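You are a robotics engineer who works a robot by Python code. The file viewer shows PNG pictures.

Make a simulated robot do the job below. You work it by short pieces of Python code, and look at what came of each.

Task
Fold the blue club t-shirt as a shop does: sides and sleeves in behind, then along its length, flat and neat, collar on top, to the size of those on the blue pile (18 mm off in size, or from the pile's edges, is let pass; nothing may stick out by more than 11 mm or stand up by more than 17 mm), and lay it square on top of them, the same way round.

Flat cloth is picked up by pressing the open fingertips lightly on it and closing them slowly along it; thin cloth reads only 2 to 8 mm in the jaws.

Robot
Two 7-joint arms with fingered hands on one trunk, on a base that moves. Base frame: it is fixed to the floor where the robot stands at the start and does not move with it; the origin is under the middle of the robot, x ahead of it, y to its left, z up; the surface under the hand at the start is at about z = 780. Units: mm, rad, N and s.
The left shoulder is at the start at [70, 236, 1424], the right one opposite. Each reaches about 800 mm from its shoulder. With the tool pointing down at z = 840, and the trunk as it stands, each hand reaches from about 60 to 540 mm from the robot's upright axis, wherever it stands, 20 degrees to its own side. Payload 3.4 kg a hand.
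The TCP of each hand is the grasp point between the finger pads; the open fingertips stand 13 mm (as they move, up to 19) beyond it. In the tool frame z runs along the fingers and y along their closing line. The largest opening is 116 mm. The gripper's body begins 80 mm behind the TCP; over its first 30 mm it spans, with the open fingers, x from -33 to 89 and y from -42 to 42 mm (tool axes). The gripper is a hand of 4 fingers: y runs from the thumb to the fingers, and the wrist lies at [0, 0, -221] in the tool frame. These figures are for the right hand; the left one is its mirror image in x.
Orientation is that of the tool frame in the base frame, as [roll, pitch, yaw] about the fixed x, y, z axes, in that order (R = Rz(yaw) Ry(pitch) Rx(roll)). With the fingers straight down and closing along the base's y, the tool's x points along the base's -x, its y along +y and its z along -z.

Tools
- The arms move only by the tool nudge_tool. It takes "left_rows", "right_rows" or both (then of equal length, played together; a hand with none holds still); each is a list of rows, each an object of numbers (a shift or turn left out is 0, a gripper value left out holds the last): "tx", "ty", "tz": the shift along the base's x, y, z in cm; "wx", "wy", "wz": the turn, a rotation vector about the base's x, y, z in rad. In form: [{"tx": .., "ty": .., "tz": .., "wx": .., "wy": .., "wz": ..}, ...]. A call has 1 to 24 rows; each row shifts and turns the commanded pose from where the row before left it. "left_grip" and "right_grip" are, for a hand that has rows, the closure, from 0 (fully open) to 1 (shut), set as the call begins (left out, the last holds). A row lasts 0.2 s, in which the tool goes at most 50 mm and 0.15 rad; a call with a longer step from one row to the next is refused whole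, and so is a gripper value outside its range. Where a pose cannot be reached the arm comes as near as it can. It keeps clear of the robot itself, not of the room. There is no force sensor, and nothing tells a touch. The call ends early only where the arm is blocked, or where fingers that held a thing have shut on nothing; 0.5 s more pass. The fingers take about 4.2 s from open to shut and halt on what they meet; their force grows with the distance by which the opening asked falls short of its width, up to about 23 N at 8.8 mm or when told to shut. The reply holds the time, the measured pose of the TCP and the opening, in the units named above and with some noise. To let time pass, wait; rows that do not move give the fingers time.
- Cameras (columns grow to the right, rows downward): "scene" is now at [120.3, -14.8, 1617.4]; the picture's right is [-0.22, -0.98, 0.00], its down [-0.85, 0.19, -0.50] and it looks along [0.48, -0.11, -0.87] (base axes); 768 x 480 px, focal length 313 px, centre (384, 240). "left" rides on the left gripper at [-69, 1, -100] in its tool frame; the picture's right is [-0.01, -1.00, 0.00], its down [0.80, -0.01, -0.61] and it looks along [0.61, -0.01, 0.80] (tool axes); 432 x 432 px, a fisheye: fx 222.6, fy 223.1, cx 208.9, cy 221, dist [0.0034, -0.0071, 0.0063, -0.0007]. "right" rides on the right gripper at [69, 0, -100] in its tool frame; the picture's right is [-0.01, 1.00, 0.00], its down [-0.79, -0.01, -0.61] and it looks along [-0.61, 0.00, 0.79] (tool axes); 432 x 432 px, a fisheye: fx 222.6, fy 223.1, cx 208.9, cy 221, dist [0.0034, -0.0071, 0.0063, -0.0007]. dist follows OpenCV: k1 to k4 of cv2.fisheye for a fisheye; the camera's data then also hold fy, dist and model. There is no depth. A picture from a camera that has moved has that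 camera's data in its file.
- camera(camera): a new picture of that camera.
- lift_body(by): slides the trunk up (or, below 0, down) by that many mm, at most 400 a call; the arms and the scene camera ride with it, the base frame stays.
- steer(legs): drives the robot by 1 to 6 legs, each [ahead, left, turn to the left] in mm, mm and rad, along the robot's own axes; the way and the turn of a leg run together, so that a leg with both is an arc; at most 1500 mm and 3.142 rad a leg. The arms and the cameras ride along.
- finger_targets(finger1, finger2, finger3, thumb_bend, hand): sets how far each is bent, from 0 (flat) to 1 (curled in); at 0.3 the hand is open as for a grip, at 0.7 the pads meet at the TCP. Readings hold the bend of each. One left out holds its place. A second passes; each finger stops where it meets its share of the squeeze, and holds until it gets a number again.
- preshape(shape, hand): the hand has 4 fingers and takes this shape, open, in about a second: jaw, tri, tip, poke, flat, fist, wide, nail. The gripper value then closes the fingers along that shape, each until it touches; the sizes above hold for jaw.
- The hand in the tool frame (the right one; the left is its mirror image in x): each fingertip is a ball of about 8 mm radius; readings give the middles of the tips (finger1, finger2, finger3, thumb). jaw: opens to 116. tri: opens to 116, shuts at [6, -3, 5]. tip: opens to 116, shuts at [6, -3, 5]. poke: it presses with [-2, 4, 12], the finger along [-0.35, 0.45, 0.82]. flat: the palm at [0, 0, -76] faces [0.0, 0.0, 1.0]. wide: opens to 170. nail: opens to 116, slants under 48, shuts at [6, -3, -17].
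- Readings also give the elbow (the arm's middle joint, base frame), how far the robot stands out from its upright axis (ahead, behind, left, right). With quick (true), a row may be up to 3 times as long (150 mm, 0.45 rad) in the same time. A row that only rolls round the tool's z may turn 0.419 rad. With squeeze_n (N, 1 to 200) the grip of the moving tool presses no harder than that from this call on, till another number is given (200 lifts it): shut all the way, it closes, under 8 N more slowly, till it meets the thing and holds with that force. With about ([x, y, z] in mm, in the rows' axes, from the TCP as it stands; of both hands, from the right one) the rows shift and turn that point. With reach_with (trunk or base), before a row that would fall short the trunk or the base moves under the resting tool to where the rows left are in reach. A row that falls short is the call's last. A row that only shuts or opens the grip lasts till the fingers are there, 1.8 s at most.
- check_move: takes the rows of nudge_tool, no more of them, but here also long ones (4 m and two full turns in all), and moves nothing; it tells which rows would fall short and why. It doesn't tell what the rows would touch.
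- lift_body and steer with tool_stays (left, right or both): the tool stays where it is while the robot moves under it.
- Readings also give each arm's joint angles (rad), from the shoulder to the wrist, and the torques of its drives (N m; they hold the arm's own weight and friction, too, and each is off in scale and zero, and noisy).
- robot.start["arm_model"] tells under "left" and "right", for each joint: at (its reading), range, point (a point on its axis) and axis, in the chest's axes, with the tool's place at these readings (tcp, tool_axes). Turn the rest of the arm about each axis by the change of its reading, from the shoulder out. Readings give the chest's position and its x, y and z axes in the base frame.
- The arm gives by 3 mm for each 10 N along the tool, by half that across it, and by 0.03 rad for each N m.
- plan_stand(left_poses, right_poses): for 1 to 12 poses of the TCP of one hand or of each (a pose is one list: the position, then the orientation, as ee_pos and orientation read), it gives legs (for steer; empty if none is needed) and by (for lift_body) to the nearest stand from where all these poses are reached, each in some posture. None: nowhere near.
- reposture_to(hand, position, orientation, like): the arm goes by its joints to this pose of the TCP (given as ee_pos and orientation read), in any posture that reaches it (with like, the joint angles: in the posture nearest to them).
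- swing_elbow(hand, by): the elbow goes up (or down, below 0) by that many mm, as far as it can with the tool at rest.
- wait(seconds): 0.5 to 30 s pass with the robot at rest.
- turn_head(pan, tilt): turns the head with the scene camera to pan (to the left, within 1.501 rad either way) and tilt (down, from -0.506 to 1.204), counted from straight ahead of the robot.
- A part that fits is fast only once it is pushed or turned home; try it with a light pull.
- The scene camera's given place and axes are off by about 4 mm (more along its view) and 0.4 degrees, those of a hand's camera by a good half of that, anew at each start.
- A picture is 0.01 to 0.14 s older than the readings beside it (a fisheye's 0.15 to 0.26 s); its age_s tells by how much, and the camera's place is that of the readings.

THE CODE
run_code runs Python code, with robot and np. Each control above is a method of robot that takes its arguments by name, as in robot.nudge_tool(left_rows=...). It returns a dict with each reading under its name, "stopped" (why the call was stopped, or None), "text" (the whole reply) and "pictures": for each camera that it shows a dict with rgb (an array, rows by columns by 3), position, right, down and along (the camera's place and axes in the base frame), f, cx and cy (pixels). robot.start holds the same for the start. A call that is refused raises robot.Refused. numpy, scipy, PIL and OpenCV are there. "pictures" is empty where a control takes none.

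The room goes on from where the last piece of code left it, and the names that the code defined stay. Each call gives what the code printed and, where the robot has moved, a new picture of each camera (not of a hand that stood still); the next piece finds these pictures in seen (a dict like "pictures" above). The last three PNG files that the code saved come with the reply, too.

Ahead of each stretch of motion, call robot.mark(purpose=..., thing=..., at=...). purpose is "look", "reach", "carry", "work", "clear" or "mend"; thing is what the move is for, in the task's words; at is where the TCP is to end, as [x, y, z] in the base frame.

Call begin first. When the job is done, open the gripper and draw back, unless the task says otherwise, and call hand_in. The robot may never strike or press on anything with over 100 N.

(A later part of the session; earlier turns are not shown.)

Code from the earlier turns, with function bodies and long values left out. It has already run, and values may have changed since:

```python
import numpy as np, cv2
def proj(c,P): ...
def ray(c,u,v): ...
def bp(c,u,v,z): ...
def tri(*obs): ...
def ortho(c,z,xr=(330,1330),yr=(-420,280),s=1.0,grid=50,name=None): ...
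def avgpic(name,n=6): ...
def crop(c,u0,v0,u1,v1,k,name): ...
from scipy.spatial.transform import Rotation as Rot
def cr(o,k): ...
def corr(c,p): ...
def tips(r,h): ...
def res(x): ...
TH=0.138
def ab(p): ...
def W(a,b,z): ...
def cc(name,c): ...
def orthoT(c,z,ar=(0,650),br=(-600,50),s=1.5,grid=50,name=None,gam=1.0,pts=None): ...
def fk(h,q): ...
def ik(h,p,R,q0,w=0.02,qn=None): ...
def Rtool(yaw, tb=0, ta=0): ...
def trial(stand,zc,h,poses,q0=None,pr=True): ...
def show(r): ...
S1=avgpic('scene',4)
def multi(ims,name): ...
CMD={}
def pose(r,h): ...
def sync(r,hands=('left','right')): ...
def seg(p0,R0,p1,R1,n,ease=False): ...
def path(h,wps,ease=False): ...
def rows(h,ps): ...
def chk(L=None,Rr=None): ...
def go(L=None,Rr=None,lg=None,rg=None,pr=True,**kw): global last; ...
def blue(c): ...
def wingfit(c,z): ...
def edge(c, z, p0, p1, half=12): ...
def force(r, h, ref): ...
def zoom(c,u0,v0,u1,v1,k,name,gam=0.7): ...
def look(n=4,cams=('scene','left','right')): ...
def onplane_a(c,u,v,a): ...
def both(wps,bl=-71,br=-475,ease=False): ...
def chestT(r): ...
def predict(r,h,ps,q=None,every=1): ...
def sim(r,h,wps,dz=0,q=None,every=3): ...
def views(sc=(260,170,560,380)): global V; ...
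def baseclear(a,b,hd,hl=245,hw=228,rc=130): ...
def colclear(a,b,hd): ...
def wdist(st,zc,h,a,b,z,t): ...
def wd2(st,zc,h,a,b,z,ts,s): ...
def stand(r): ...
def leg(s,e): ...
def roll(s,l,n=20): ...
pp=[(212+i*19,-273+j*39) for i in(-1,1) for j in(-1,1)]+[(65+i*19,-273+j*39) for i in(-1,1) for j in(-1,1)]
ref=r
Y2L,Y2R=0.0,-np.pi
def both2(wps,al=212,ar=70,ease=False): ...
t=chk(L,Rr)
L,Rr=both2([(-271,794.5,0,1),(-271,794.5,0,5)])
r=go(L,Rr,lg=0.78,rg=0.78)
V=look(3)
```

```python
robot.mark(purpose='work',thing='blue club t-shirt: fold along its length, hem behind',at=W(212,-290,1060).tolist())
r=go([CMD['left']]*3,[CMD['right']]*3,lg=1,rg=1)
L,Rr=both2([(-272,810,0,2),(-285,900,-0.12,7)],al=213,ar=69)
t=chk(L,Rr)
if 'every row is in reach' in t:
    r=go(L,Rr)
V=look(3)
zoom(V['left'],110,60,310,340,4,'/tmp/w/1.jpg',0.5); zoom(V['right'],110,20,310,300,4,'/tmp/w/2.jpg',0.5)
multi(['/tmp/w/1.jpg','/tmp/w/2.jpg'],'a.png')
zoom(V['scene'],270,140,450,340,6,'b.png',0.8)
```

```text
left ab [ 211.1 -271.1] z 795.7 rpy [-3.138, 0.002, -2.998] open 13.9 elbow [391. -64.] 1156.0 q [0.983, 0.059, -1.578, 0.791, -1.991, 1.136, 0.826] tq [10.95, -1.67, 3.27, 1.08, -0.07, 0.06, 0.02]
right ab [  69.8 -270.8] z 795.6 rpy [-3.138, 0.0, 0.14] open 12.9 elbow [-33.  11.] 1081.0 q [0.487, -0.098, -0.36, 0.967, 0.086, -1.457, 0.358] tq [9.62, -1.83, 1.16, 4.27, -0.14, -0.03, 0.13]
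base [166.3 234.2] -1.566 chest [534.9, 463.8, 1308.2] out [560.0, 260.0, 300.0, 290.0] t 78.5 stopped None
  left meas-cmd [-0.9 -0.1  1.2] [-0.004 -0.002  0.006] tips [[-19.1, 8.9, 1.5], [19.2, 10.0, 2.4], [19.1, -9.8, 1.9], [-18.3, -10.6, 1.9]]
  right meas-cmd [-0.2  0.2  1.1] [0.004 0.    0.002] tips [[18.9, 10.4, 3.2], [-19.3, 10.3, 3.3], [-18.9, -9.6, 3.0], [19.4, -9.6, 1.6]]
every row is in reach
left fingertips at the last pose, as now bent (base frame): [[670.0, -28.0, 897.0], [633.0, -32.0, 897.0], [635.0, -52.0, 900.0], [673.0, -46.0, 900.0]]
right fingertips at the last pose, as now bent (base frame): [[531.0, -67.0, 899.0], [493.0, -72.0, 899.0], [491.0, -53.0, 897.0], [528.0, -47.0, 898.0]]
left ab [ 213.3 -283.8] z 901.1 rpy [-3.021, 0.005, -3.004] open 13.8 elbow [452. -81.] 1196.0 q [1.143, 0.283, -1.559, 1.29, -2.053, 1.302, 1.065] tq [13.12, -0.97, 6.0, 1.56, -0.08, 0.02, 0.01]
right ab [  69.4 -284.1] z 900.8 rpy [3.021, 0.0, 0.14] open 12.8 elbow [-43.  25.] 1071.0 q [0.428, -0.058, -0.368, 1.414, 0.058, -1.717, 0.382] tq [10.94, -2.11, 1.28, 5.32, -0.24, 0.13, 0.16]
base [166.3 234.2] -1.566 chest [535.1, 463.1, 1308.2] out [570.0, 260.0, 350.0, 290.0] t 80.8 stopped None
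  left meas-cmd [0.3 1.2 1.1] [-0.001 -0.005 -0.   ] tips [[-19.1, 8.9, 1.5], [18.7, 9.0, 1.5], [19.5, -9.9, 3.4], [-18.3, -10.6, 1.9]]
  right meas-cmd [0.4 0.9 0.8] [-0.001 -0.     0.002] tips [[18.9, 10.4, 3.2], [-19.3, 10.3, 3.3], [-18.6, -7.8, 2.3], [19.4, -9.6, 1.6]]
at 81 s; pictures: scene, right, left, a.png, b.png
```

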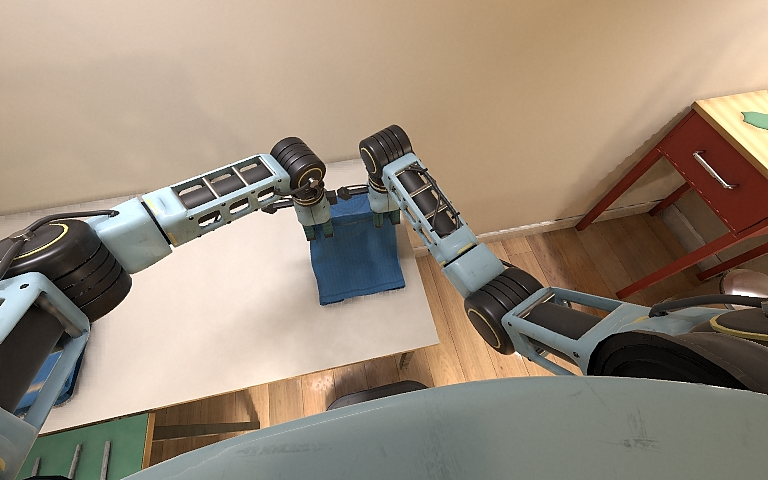

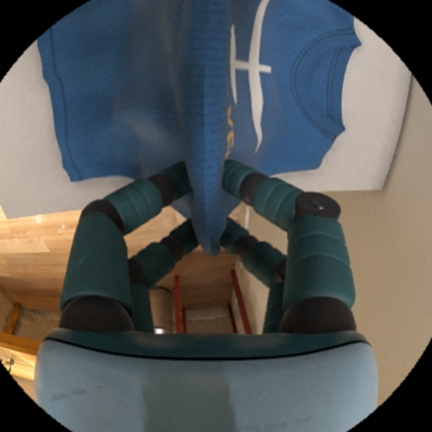

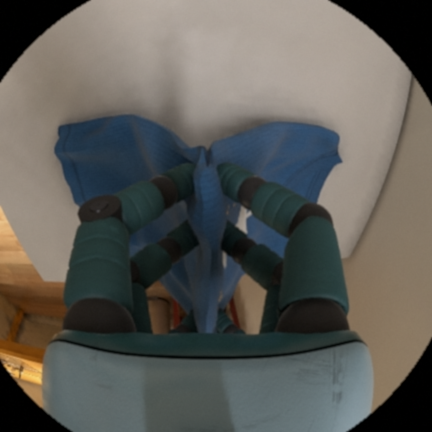

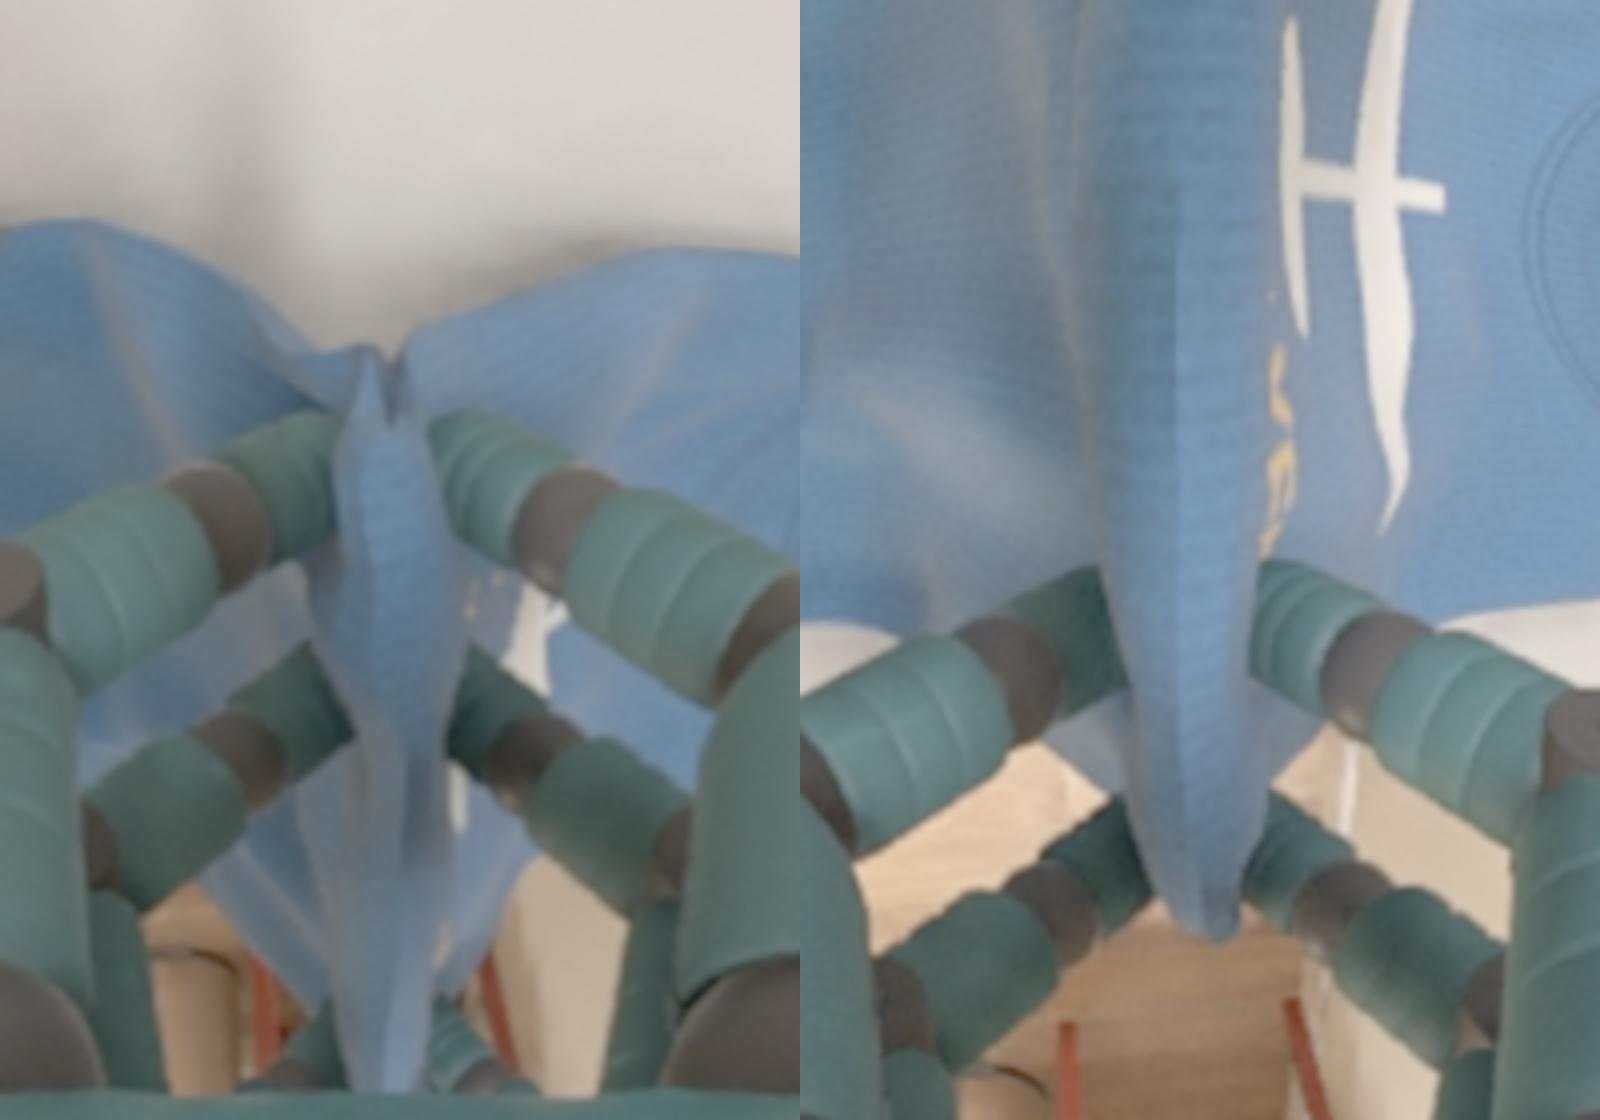

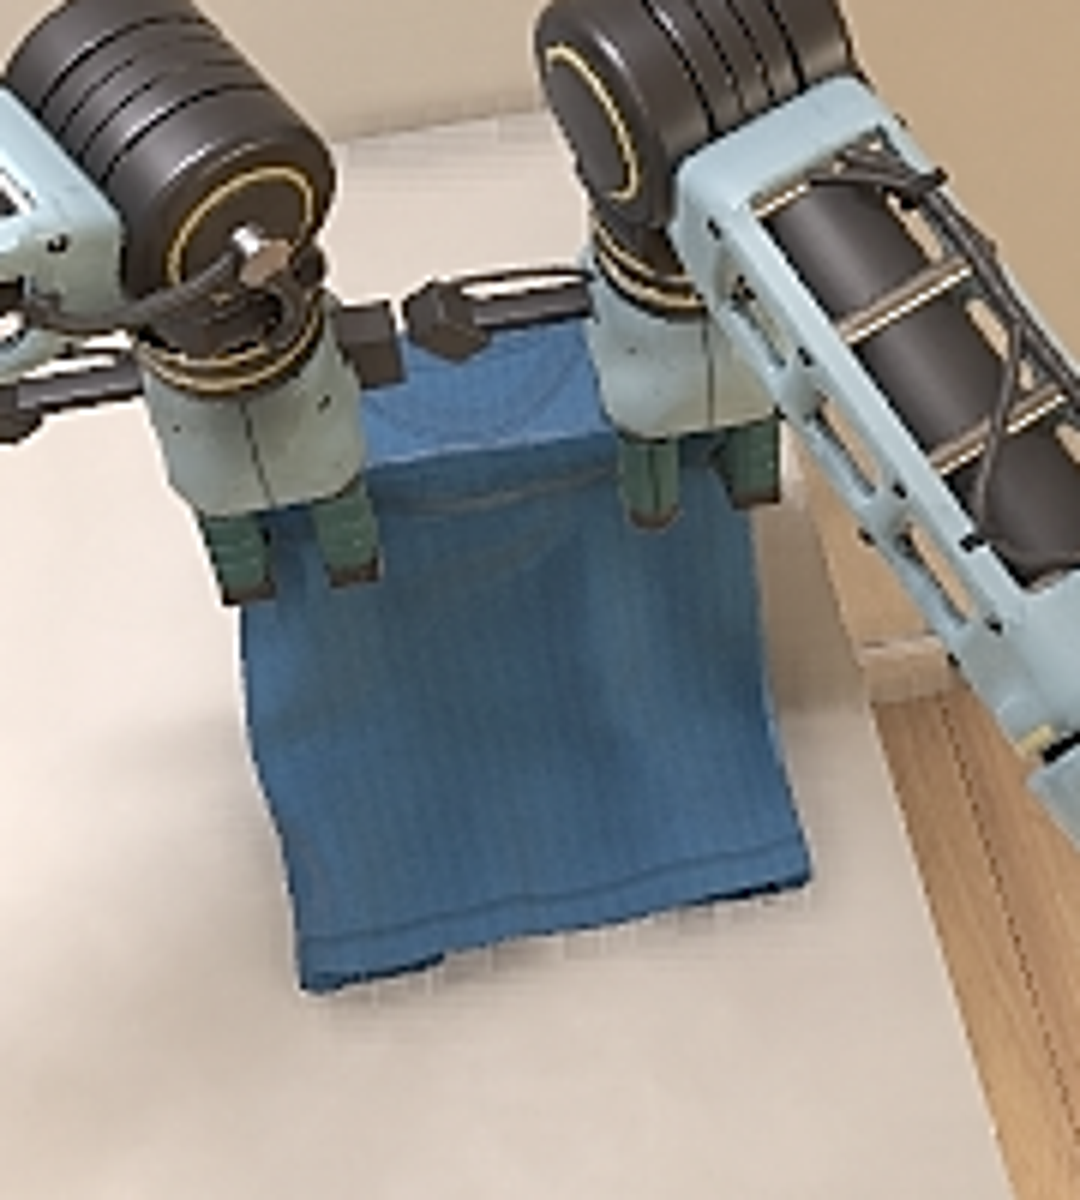

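```python
L,Rr=both2([(-290,1060,-0.45,13)],al=213,ar=69,ease=True)
predict(r,'right',Rr,every=4); predict(r,'left',L,every=4)
t=chk(L,Rr)
if 'every row is in reach' in t:
    r=go(L,Rr)
V=look(3)
zoom(V['left'],90,40,330,340,3,'/tmp/w/1.jpg',0.5); zoom(V['right'],90,0,330,300,3,'/tmp/w/2.jpg',0.5)
multi(['/tmp/w/1.jpg','/tmp/w/2.jpg'],'a.png')
zoom(V['scene'],250,100,450,320,5,'b.png',0.8)
```

```text
right [  69. -286.] 943 err 0 [ 0.42 -0.04 -0.38  1.56  0.04 -1.77  0.39] elbow [-46.  27.] 1070
right [  69. -288.] 1003 err 0 [ 0.42 -0.03 -0.4   1.75  0.   -1.85  0.41] elbow [-49.  26.] 1070
right [  69. -290.] 1052 err 0 [ 0.45 -0.03 -0.41  1.88 -0.02 -1.9   0.41] elbow [-50.  19.] 1074
right [  69. -290.] 1060 err 0 [ 0.46 -0.03 -0.41  1.89 -0.03 -1.91  0.41] elbow [-50.  18.] 1075
left [ 213. -286.] 943 err 0 [ 1.2   0.34 -1.55  1.44 -2.1   1.34  1.15] elbow [469. -84.] 1212
left [ 213. -288.] 1003 err 0 [ 1.28  0.41 -1.52  1.64 -2.16  1.41  1.25] elbow [488. -86.] 1235
left [ 213. -290.] 1052 err 0 [ 1.35  0.45 -1.49  1.76 -2.19  1.47  1.31] elbow [498. -87.] 1253
left [ 213. -290.] 1060 err 0 [ 1.36  0.46 -1.49  1.78 -2.19  1.48  1.32] elbow [499. -87.] 1256
every row is in reach
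left fingertips at the last pose, as now bent (base frame): [[671.0, -34.0, 1055.0], [634.0, -39.0, 1055.0], [636.0, -57.0, 1062.0], [674.0, -51.0, 1063.0]]
right fingertips at the last pose, as now bent (base frame): [[532.0, -72.0, 1063.0], [494.0, -77.0, 1062.0], [492.0, -60.0, 1055.0], [529.0, -53.0, 1055.0]]
left ab [ 213.5 -289.4] z 1061.4 rpy [-2.691, 0.005, -3.002] open 13.7 elbow [499. -87.] 1256.0 q [1.358, 0.459, -1.482, 1.798, -2.199, 1.501, 1.328] tq [12.34, 0.05, 6.83, 0.65, -0.42, -0.05, -0.01]
right ab [  69.4 -289.5] z 1060.7 rpy [2.695, 0.004, 0.14] open 12.4 elbow [-50.  19.] 1074.0 q [0.452, -0.031, -0.417, 1.908, -0.033, -1.925, 0.408] tq [10.67, -2.67, 1.84, 4.38, -0.32, 0.38, 0.13]
base [166.3 234.2] -1.566 chest [535.3, 463.2, 1308.2] out [560.0, 260.0, 390.0, 290.0] t 84.1 stopped None
  left meas-cmd [0.5 0.6 1.4] [-0.001 -0.005  0.002] tips [[-19.1, 8.9, 1.5], [18.7, 9.0, 1.5], [18.9, -11.6, 2.6], [-18.3, -10.6, 1.9]]
  right meas-cmd [0.4 0.5 0.7] [0.003 0.004 0.002] tips [[18.9, 10.4, 3.2], [-18.4, 11.4, 3.2], [-18.6, -7.8, 2.3], [18.8, -9.3, 1.9]]
at 85 s; pictures: scene, right, left, a.png, b.png
```

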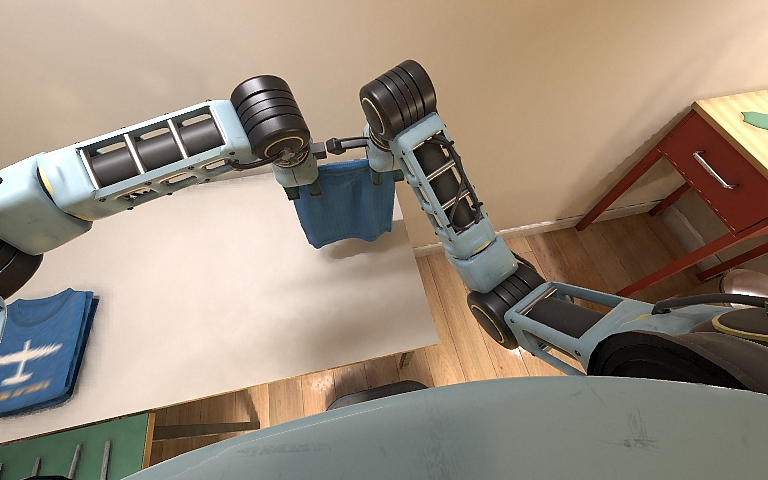

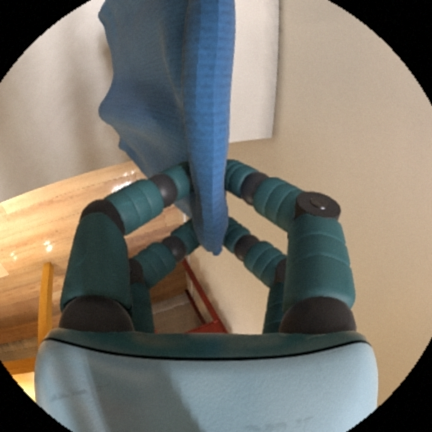

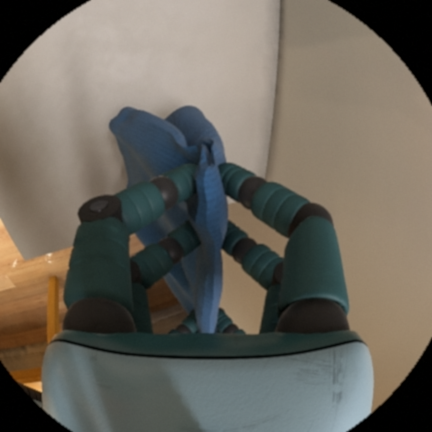

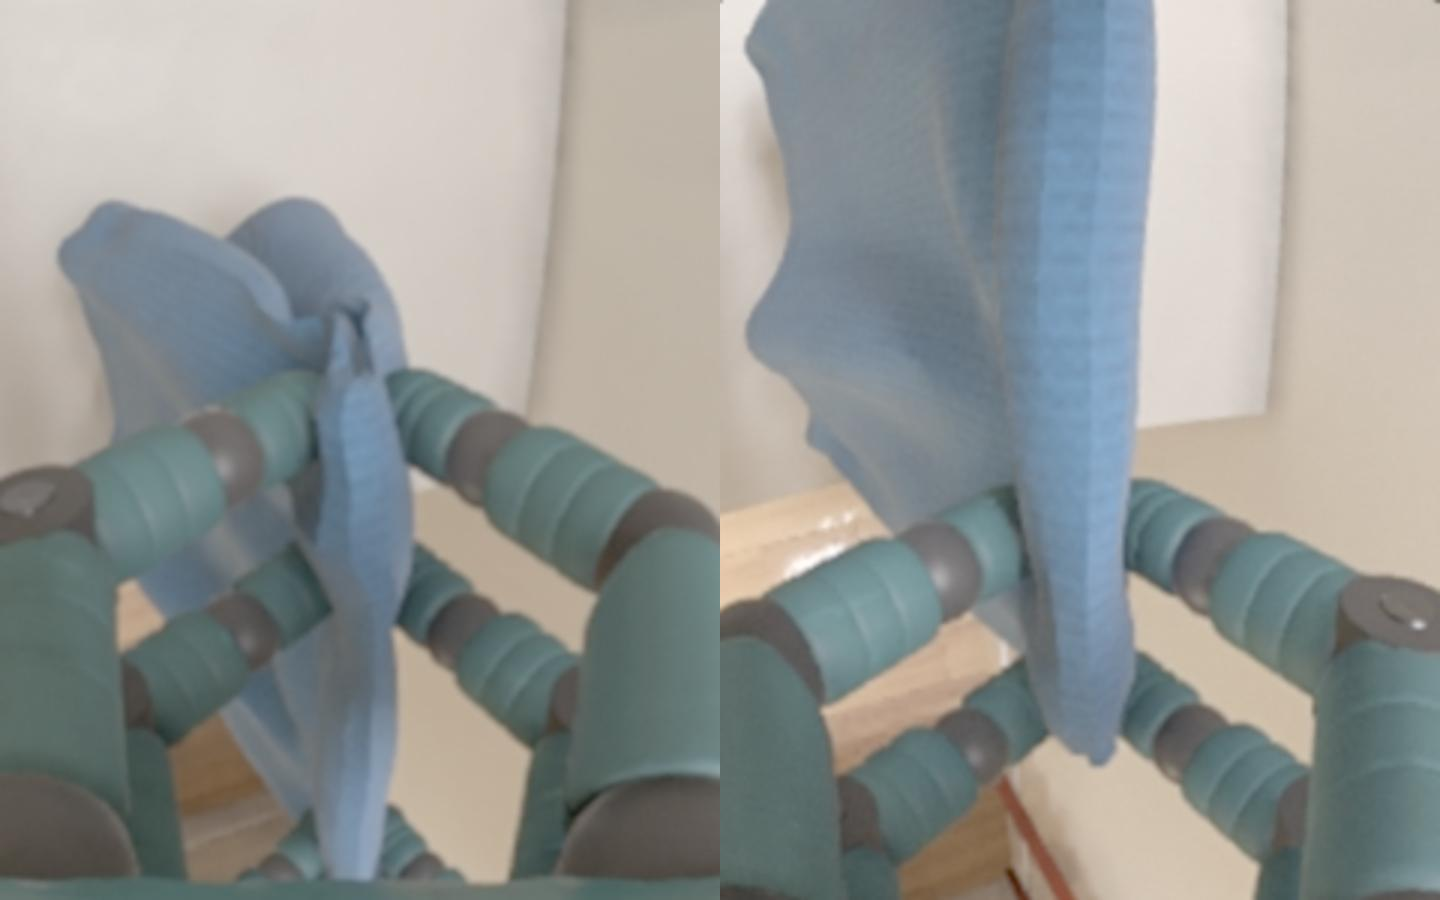

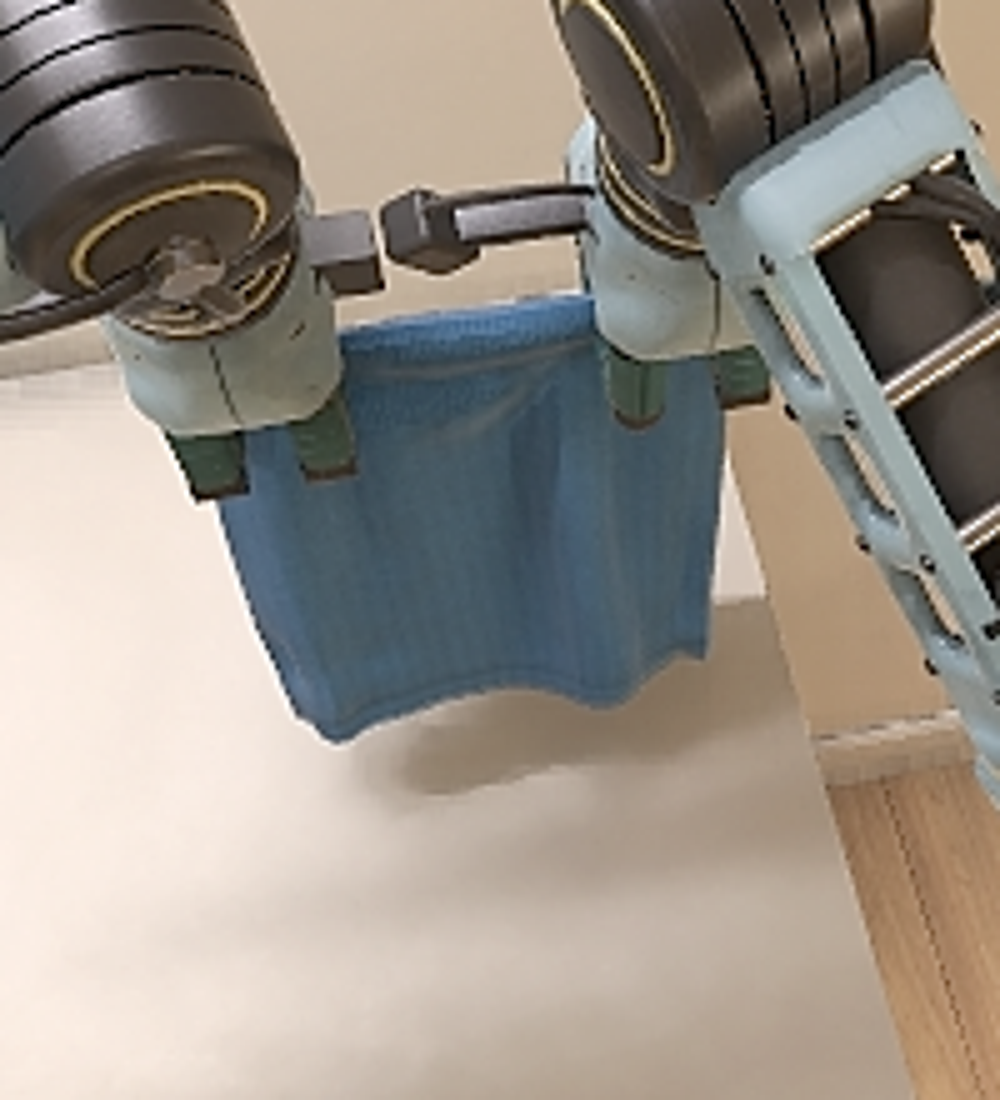

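```python
S8=V['scene']; V8=V
robot.mark(purpose='look',thing='blue pile',at=r['left_ee_pos'])
r2=robot.turn_head(pan=0.12,tilt=1.049)
S9=cc('scene',avgpic('scene',5))
Sa=cc('scene',S1)
for i,S in enumerate([Sa,S8,S9]): orthoT(S,810,ar=(730,1010),br=(-330,-20),s=2,grid=20,name='/tmp/w/%d.jpg'%i,gam=0.7)
multi(['/tmp/w/%d.jpg'%i for i in range(3)],'a.png')
zoom(S9,30,200,230,400,6,'b.png',0.7)
orthoT(S9,780,ar=(-20,1200),br=(-620,150),s=0.9,grid=50,name='c.png')
```

```text
at 86 s; pictures: scene, a.png, b.png, c.png
```

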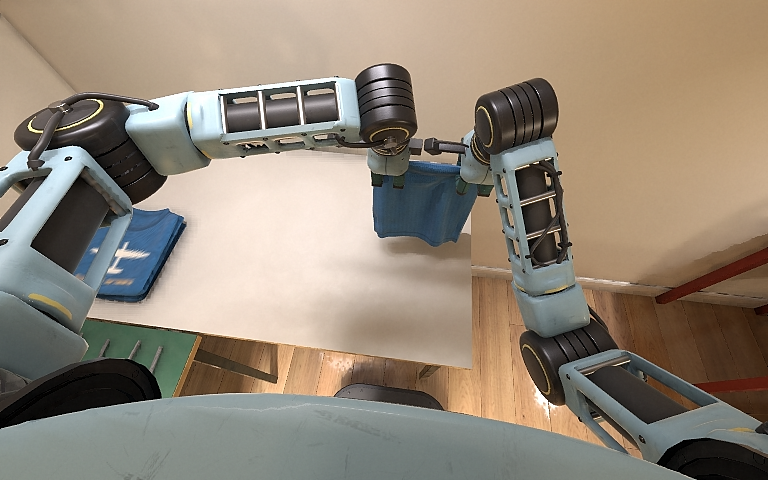

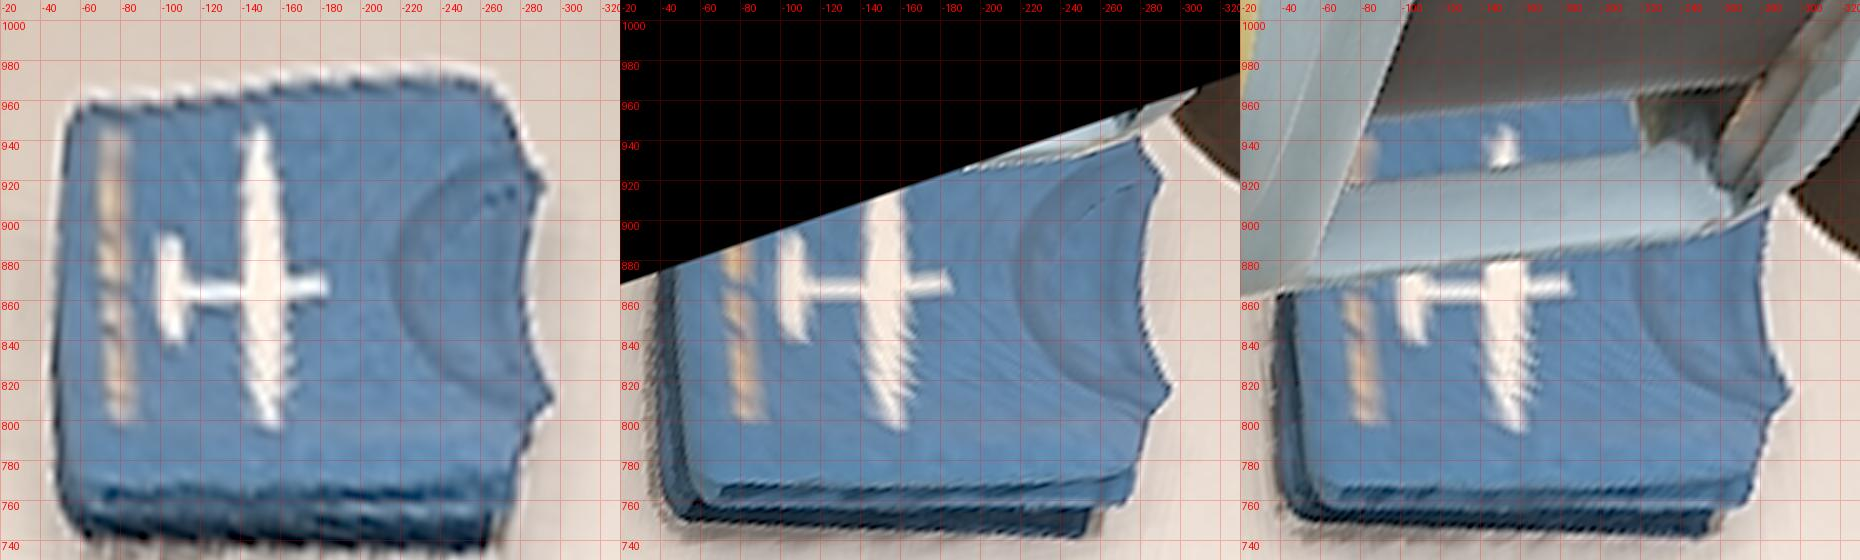

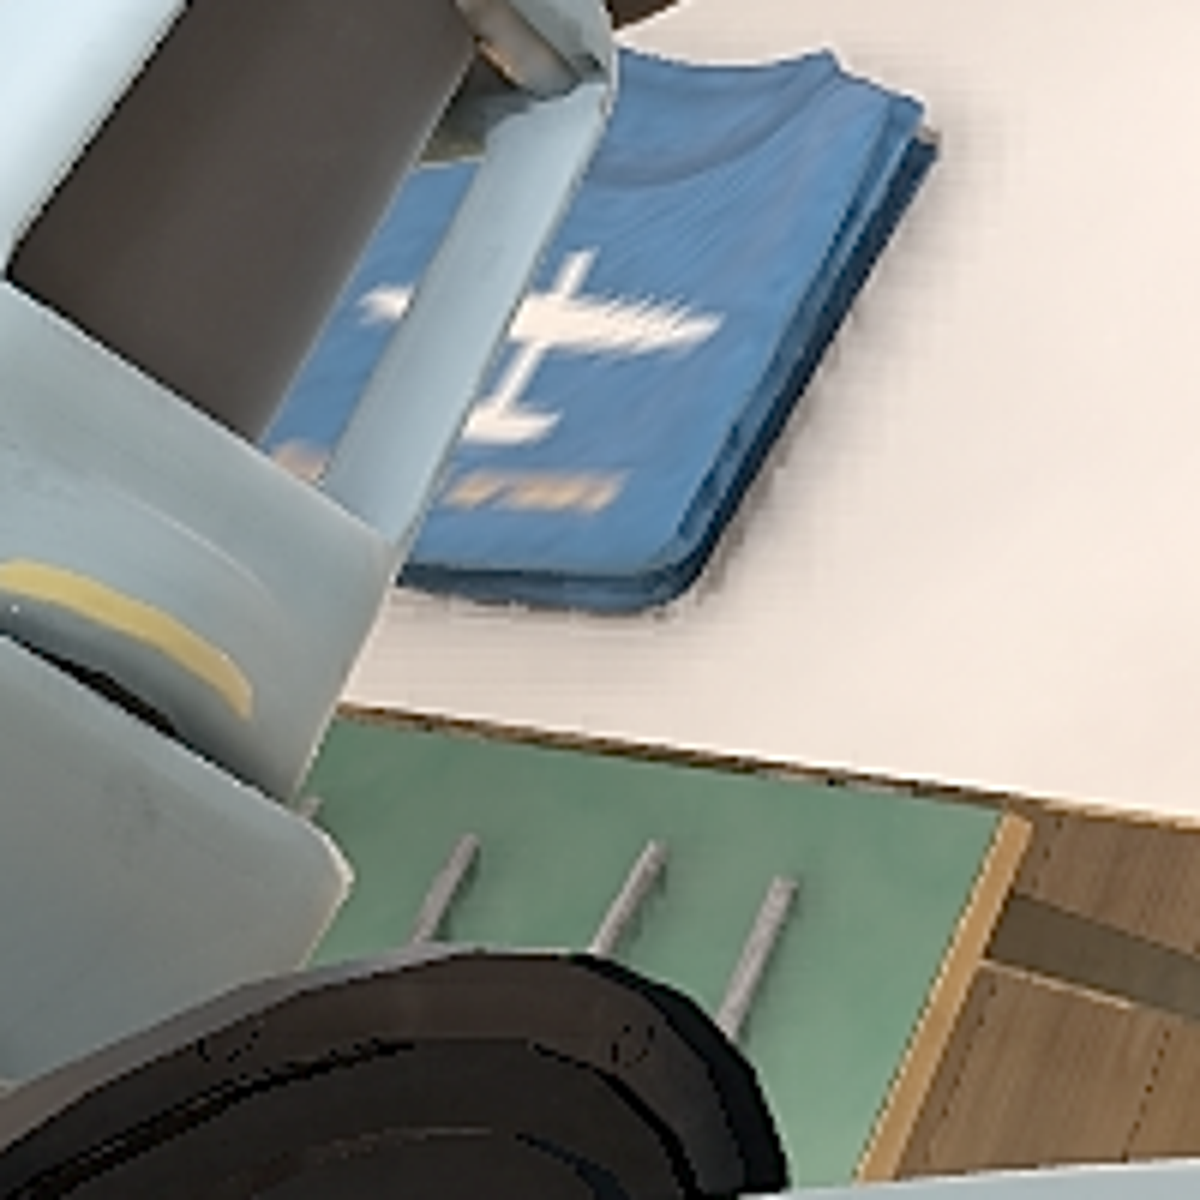

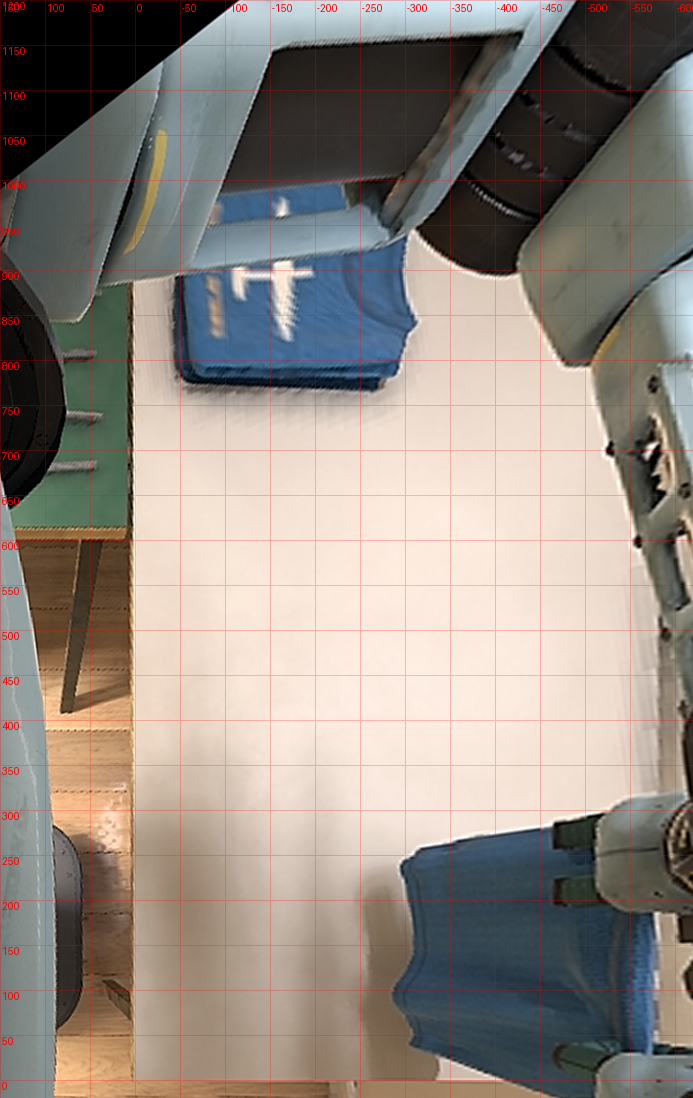

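```python
ok=[(sa,sb,hd) for sa in range(340,450,5) for sb in range(60,280,10) for hd in np.arange(-1.2,-0.5,0.025) if baseclear(sa,sb,hd)>=25 and colclear(sa,sb,hd)>=40]
best=[]
for st in ok:
    for zc in [1130,1160,1190,1220]:
        v=[wd2(st,zc,h,a,b,z,ts,0) for h,a in [('left',942),('right',798)] for b,z,ts in [(-325,1010,[.9]),(-74,828,[.35,.5])]]
        best.append((round(max(x[0] for x in v)),st[0],st[1],round(float(st[2]),3),zc,round(baseclear(*st)),[(round(x[0]),x[1]) for x in v]))
best.sort(); print(*best[:6],sep='\n'); print([b for b in best if b[4]==1190][0],[b for b in best if b[4]==1220][0])
def pair(ca,cb,z,yaw,t,half=72):
    Rz=Rot.from_rotvec([0,0,yaw]).as_matrix(); o={}
    for h,s,y in [('left',1,Y2L),('right',-1,Y2R)]:
        o[h]=(W(ca+s*half*np.cos(yaw),cb+s*half*np.sin(yaw),z),Rz@Rtool(y,0,t))
    return o
def ppath(p0,wps,ease=False):
    p0=np.array(p0,float); L=[];Rr=[]
    for w in wps:
        p1=np.array(w[:5],float); n=w[5]; t=np.arange(1,n+1)/n
        if ease: t=0.5*t+0.5*(3*t**2-2*t**3)
        for s in t:
            o=pair(*(p0+(p1-p0)*s)); L.append(o['left']); Rr.append(o['right'])
        p0=p1
    return L,Rr
def virt(r,st,zc):
    r2=dict(r); Rb=Rot.from_rotvec([0,0,TH+st[2]]).as_matrix()
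    r2['chest position']=W(st[0],st[1],zc)+Rb@[2,0,0]; r2['chest axes']=Rb.T; return r2
def torel(c,st_from,st_to):
    d=np.array(c[:2])-st_from[:2]; an=st_to[2]-st_from[2]
    d=np.array([[np.cos(an),-np.sin(an)],[np.sin(an),np.cos(an)]])@d
    return (st_to[0]+d[0],st_to[1]+d[1],c[2],c[3]+an,c[4])
Q=np.array(best[0][1:4],float); zq=1180
cur=(141,-290,1060,0,-0.45)
tgt=torel((870,-315,1070+1308-zq,0,-0.85),Q,stand(r)); print(Q,tgt)
L,Rr=ppath(cur,[(*tgt,12)])
qr=predict(r,'right',Rr,every=4); ql=predict(r,'left',L,every=4)
L2,R2_=ppath((870,-315,1070,0,-0.85),[(870,-325,1010,0,-0.9,3),(870,-115,835,0,-0.5,9),(870,-74,828,0,-0.4,3)])
rv=virt(r,Q,zq)
predict(rv,'right',R2_,q=qr,every=3); predict(rv,'left',L2,q=ql,every=3)
```

```text
(538, 435, 220, -0.925, 1160, 26, [(535, 0.9), (413, 0.5), (538, 0.9), (525, 0.35)])
(538, 445, 230, -0.95, 1130, 26, [(533, 0.9), (399, 0.5), (538, 0.9), (514, 0.35)])
(538, 445, 230, -0.95, 1160, 26, [(533, 0.9), (408, 0.5), (538, 0.9), (520, 0.35)])
(539, 425, 210, -0.9, 1130, 26, [(538, 0.9), (410, 0.5), (539, 0.9), (523, 0.35)])
(539, 425, 210, -0.9, 1160, 26, [(538, 0.9), (419, 0.5), (539, 0.9), (529, 0.35)])
(539, 435, 220, -0.925, 1130, 26, [(535, 0.9), (404, 0.5), (539, 0.9), (518, 0.35)])
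(540, 425, 210, -0.9, 1190, 26, [(539, 0.9), (429, 0.5), (540, 0.9), (537, 0.35)]) (543, 435, 220, -0.925, 1220, 26, [(540, 0.9), (437, 0.5), (543, 0.9), (542, 0.35)])
[435.    220.     -0.925] (np.float64(195.0281707092811), np.float64(-454.68064209110673), 1198, np.float64(-0.6409999999999998), -0.85)
right [  89. -330.] 1106 err 0 [ 0.61 -0.13 -0.47  1.74 -0.21 -1.89  0.61] elbow [-21. -13.] 1102
right [ 111. -370.] 1152 err 0 [ 0.81 -0.24 -0.52  1.47 -0.39 -1.85  0.82] elbow [ 12. -45.] 1146
right [ 137. -412.] 1198 err 0 [ 1.13 -0.38 -0.56  0.97 -0.46 -1.79  1.1 ] elbow [ 48. -72.] 1223
left [ 229. -360.] 1106 err 0 [ 1.42  0.52 -1.44  1.66 -2.17  1.29  0.96] elbow [516. -83.] 1274
left [ 243. -430.] 1152 err 0 [ 1.45  0.53 -1.36  1.43 -2.03  1.06  0.52] elbow [517. -84.] 1284
left [ 253. -498.] 1198 err 0 [ 1.46  0.4  -1.22  1.01 -1.74  0.93 -0.1 ] elbow [486. -96.] 1290
right [ 798. -325.] 1010 err 0 [ 1.01 -0.35 -0.62  0.94 -0.5  -1.66  1.19] elbow [510. -91.] 1067
right [ 798. -255.] 952 err 0 [ 0.86 -0.38 -0.7   1.03 -0.45 -1.75  1.28] elbow [504. -67.] 1037
right [ 798. -185.] 893 err 0 [ 0.78 -0.38 -0.85  1.05 -0.27 -1.8   1.44] elbow [498. -53.] 1020
right [ 798. -115.] 835 err 0 [ 0.77 -0.38 -1.05  1.01 -0.01 -1.76  1.65] elbow [496. -45.] 1014
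right [798. -74.] 828 err 0 [ 0.81 -0.38 -1.15  1.02  0.2  -1.77  1.76] elbow [499. -48.] 1020
left [ 942. -325.] 1010 err 0 [ 1.34  0.38 -1.23  0.97 -1.76  0.76 -0.16] elbow [882. 147.] 1131
left [ 942. -255.] 952 err 0 [ 1.26  0.6  -1.29  1.27 -1.83  0.82 -0.02] elbow [909. 202.] 1114
left [ 942. -185.] 893 err 0 [ 1.18  0.77 -1.35  1.46 -1.86  0.86  0.03] elbow [922. 248.] 1104
left [ 942. -115.] 835 err 0 [ 1.1   0.9  -1.41  1.58 -1.89  0.87  0.05] elbow [926. 288.] 1098
left [942. -74.] 828 err 0 [ 1.1   0.98 -1.43  1.66 -1.88  0.95  0.06] elbow [929. 308.] 1105
at 86 s; pictures: none, as the robot has not moved
```

```python
def test(Q,zq,wps):
    s=stand(r); w2=[(*torel((w[0],w[1],w[2]+1308-zq,w[3],w[4]),Q,s),w[5]) for w in wps]
    L,Rr=ppath(cur,w2); t=robot.check_move(left_rows=rows('left',L),right_rows=rows('right',Rr))['text']; print(Q,zq,t[:700].split('left fingertips')[0]); return L,Rr
wps=[(870,-315,1070,0,-0.85,9),(870,-325,1010,0,-0.9,3),(870,-115,835,0,-0.5,9),(870,-74,828,0,-0.4,3)]
for Q_,zq_ in [((435,220,-0.925),1180),((425,210,-0.85),1180),((435,220,-0.85),1200),((415,190,-0.8),1200)]:
    print(round(baseclear(*Q_)))
    test(np.array(Q_),zq_,wps)
```

```text
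26
[435.    220.     -0.925] 1180 every row is in reach

30
[425.   210.    -0.85] 1180 every row is in reach

31
[435.   220.    -0.85] 1200 every row is in reach

26
[415.  190.   -0.8] 1200 every row is in reach
at 86 s; pictures: scene
```

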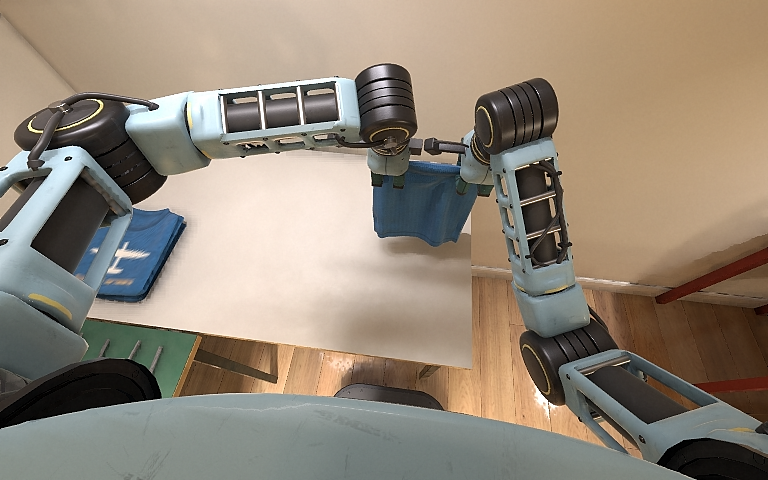

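```python
robot.mark(purpose='carry',thing='folded blue club t-shirt to the blue pile',at=W(942,-74,828).tolist())
Q=np.array([425,205,-0.86]); zq=1200
tgt=torel((868,-300,1075+1308-zq,0,-0.8),Q,stand(r))
L,Rr=ppath(cur,[(*tgt,14)],ease=True)
lq=leg(stand(r),Q); print(lq)
print([(round(baseclear(*x)),np.round(torel(tgt,stand(r),x)[:2]).tolist()) for x in roll(stand(r),lq,6)])
t=chk(L,Rr)
if 'every row is in reach' in t:
    r=go(L,Rr)
    if not r['stopped']:
        r=robot.steer(legs=[lq]); show(r)
```

```text
[120.48178732170476, 236.95915186983532, 0.7059999999999998]
[(39, [176.0, -437.0]), (31, [295.0, -449.0]), (52, [415.0, -447.0]), (94, [534.0, -430.0]), (73, [650.0, -400.0]), (40, [762.0, -357.0]), (26, [868.0, -300.0])]
every row is in reach
left fingertips at the last pose, as now bent (base frame): [[716.0, -240.0, 1175.0], [684.0, -219.0, 1175.0], [676.0, -232.0, 1189.0], [709.0, -251.0, 1189.0]]
right fingertips at the last pose, as now bent (base frame): [[588.0, -175.0, 1189.0], [556.0, -155.0, 1189.0], [563.0, -143.0, 1176.0], [596.0, -163.0, 1176.0]]
left ab [ 230.7 -483.6] z 1183.2 rpy [-2.342, 0.002, 2.574] open 13.5 elbow [482. -98.] 1287.0 q [1.456, 0.387, -1.236, 1.052, -1.737, 0.969, -0.108] tq [15.46, -0.52, 6.46, 1.24, 0.03, -0.66, -0.1]
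right ab [ 122.3 -390.4] z 1183.2 rpy [2.339, 0.002, -0.565] open 12.4 elbow [ 37. -67.] 1200.0 q [1.037, -0.34, -0.572, 1.127, -0.473, -1.904, 1.11] tq [13.83, -3.09, 2.06, 4.64, -0.75, 0.37, 0.19]
base [166.3 234.2] -1.566 chest [536.3, 462.2, 1308.1] out [750.0, 260.0, 390.0, 300.0] t 90.1 stopped None
  left meas-cmd [0.1 0.5 0.2] [-0.001 -0.002  0.   ] tips [[-19.9, 7.6, 3.0], [18.7, 8.4, 2.4], [18.9, -11.6, 2.6], [-20.2, -9.5, 2.1]]
  right meas-cmd [1.3 0.3 0.2] [-0.001  0.003  0.003] tips [[19.1, 12.7, 2.4], [-18.8, 11.6, 4.2], [-19.5, -7.2, 1.8], [18.2, -8.1, 2.3]]
left ab [ 932.5 -302.4] z 1182.8 rpy [-2.34, 0.002, -3.016] open 13.5 elbow [877. 155.] 1287.0 q [1.456, 0.387, -1.234, 1.051, -1.737, 0.969, -0.113] tq [15.11, 0.31, 6.0, 1.59, -0.04, -0.68, 0.12]
right ab [ 789.7 -300.8] z 1182.8 rpy [2.337, 0.002, 0.129] open 12.3 elbow [ 511. -125.] 1208.0 q [1.091, -0.271, -0.684, 1.126, -0.316, -1.932, 1.189] tq [13.43, -2.52, 2.77, 4.53, -0.79, 0.24, 0.09]
base [421.3 204.8] -0.863 chest [797.7, 472.7, 1308.2] out [750.0, 260.0, 390.0, 300.0] t 93.9 stopped None
at 94 s; pictures: scene, right, left
```

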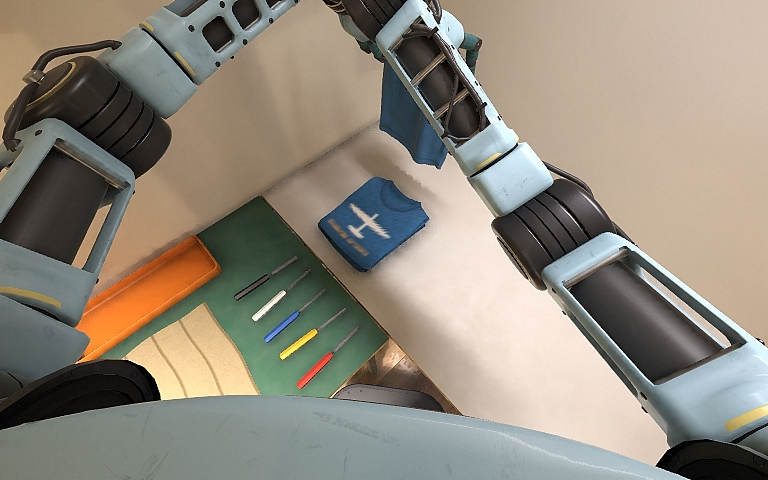

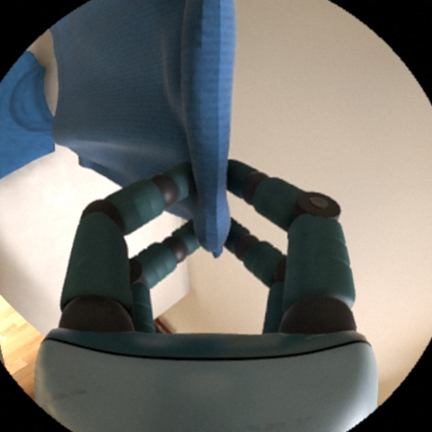

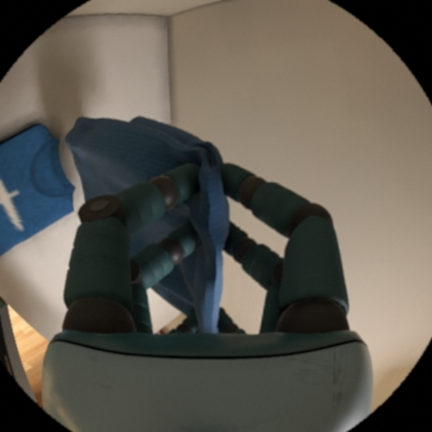

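```python
V=look(5); V10=V
for i,k in enumerate(['scene','left','right']): orthoT(V[k],810,ar=(730,1010),br=(-330,-20),s=2,grid=20,name='/tmp/w/%d.jpg'%i,gam=0.6)
multi(['/tmp/w/%d.jpg'%i for i in range(3)],'a.png')
zoom(V['scene'],300,50,470,290,5,'b.png',0.7)
r=robot.lift_body(by=-105); show(r)
V=look(5); V11=V
for i,k in enumerate(['scene','left','right']): orthoT(V[k],810,ar=(730,1010),br=(-330,-20),s=2,grid=20,name='/tmp/w/%d.jpg'%i,gam=0.6)
multi(['/tmp/w/%d.jpg'%i for i in range(3)],'c.png')
```

```text
left ab [ 931.2 -302.9] z 1079.3 rpy [-2.34, 0.003, -3.016] open 13.5 elbow [877. 155.] 1182.0 q [1.452, 0.387, -1.227, 1.054, -1.742, 0.972, -0.112] tq [14.76, 0.55, 6.1, 1.84, -0.03, -0.72, 0.06]
right ab [ 788.5 -300.9] z 1078.7 rpy [2.339, 0.0, 0.129] open 12.3 elbow [ 511. -126.] 1104.0 q [1.093, -0.271, -0.686, 1.126, -0.312, -1.934, 1.189] tq [13.98, -3.13, 2.58, 4.27, -0.68, 0.26, 0.14]
base [421.3 204.7] -0.863 chest [796.4, 472.0, 1203.3] out [750.0, 260.0, 390.0, 300.0] t 96.8 stopped None
at 98 s; pictures: scene, right, left, a.png, b.png, c.png
```

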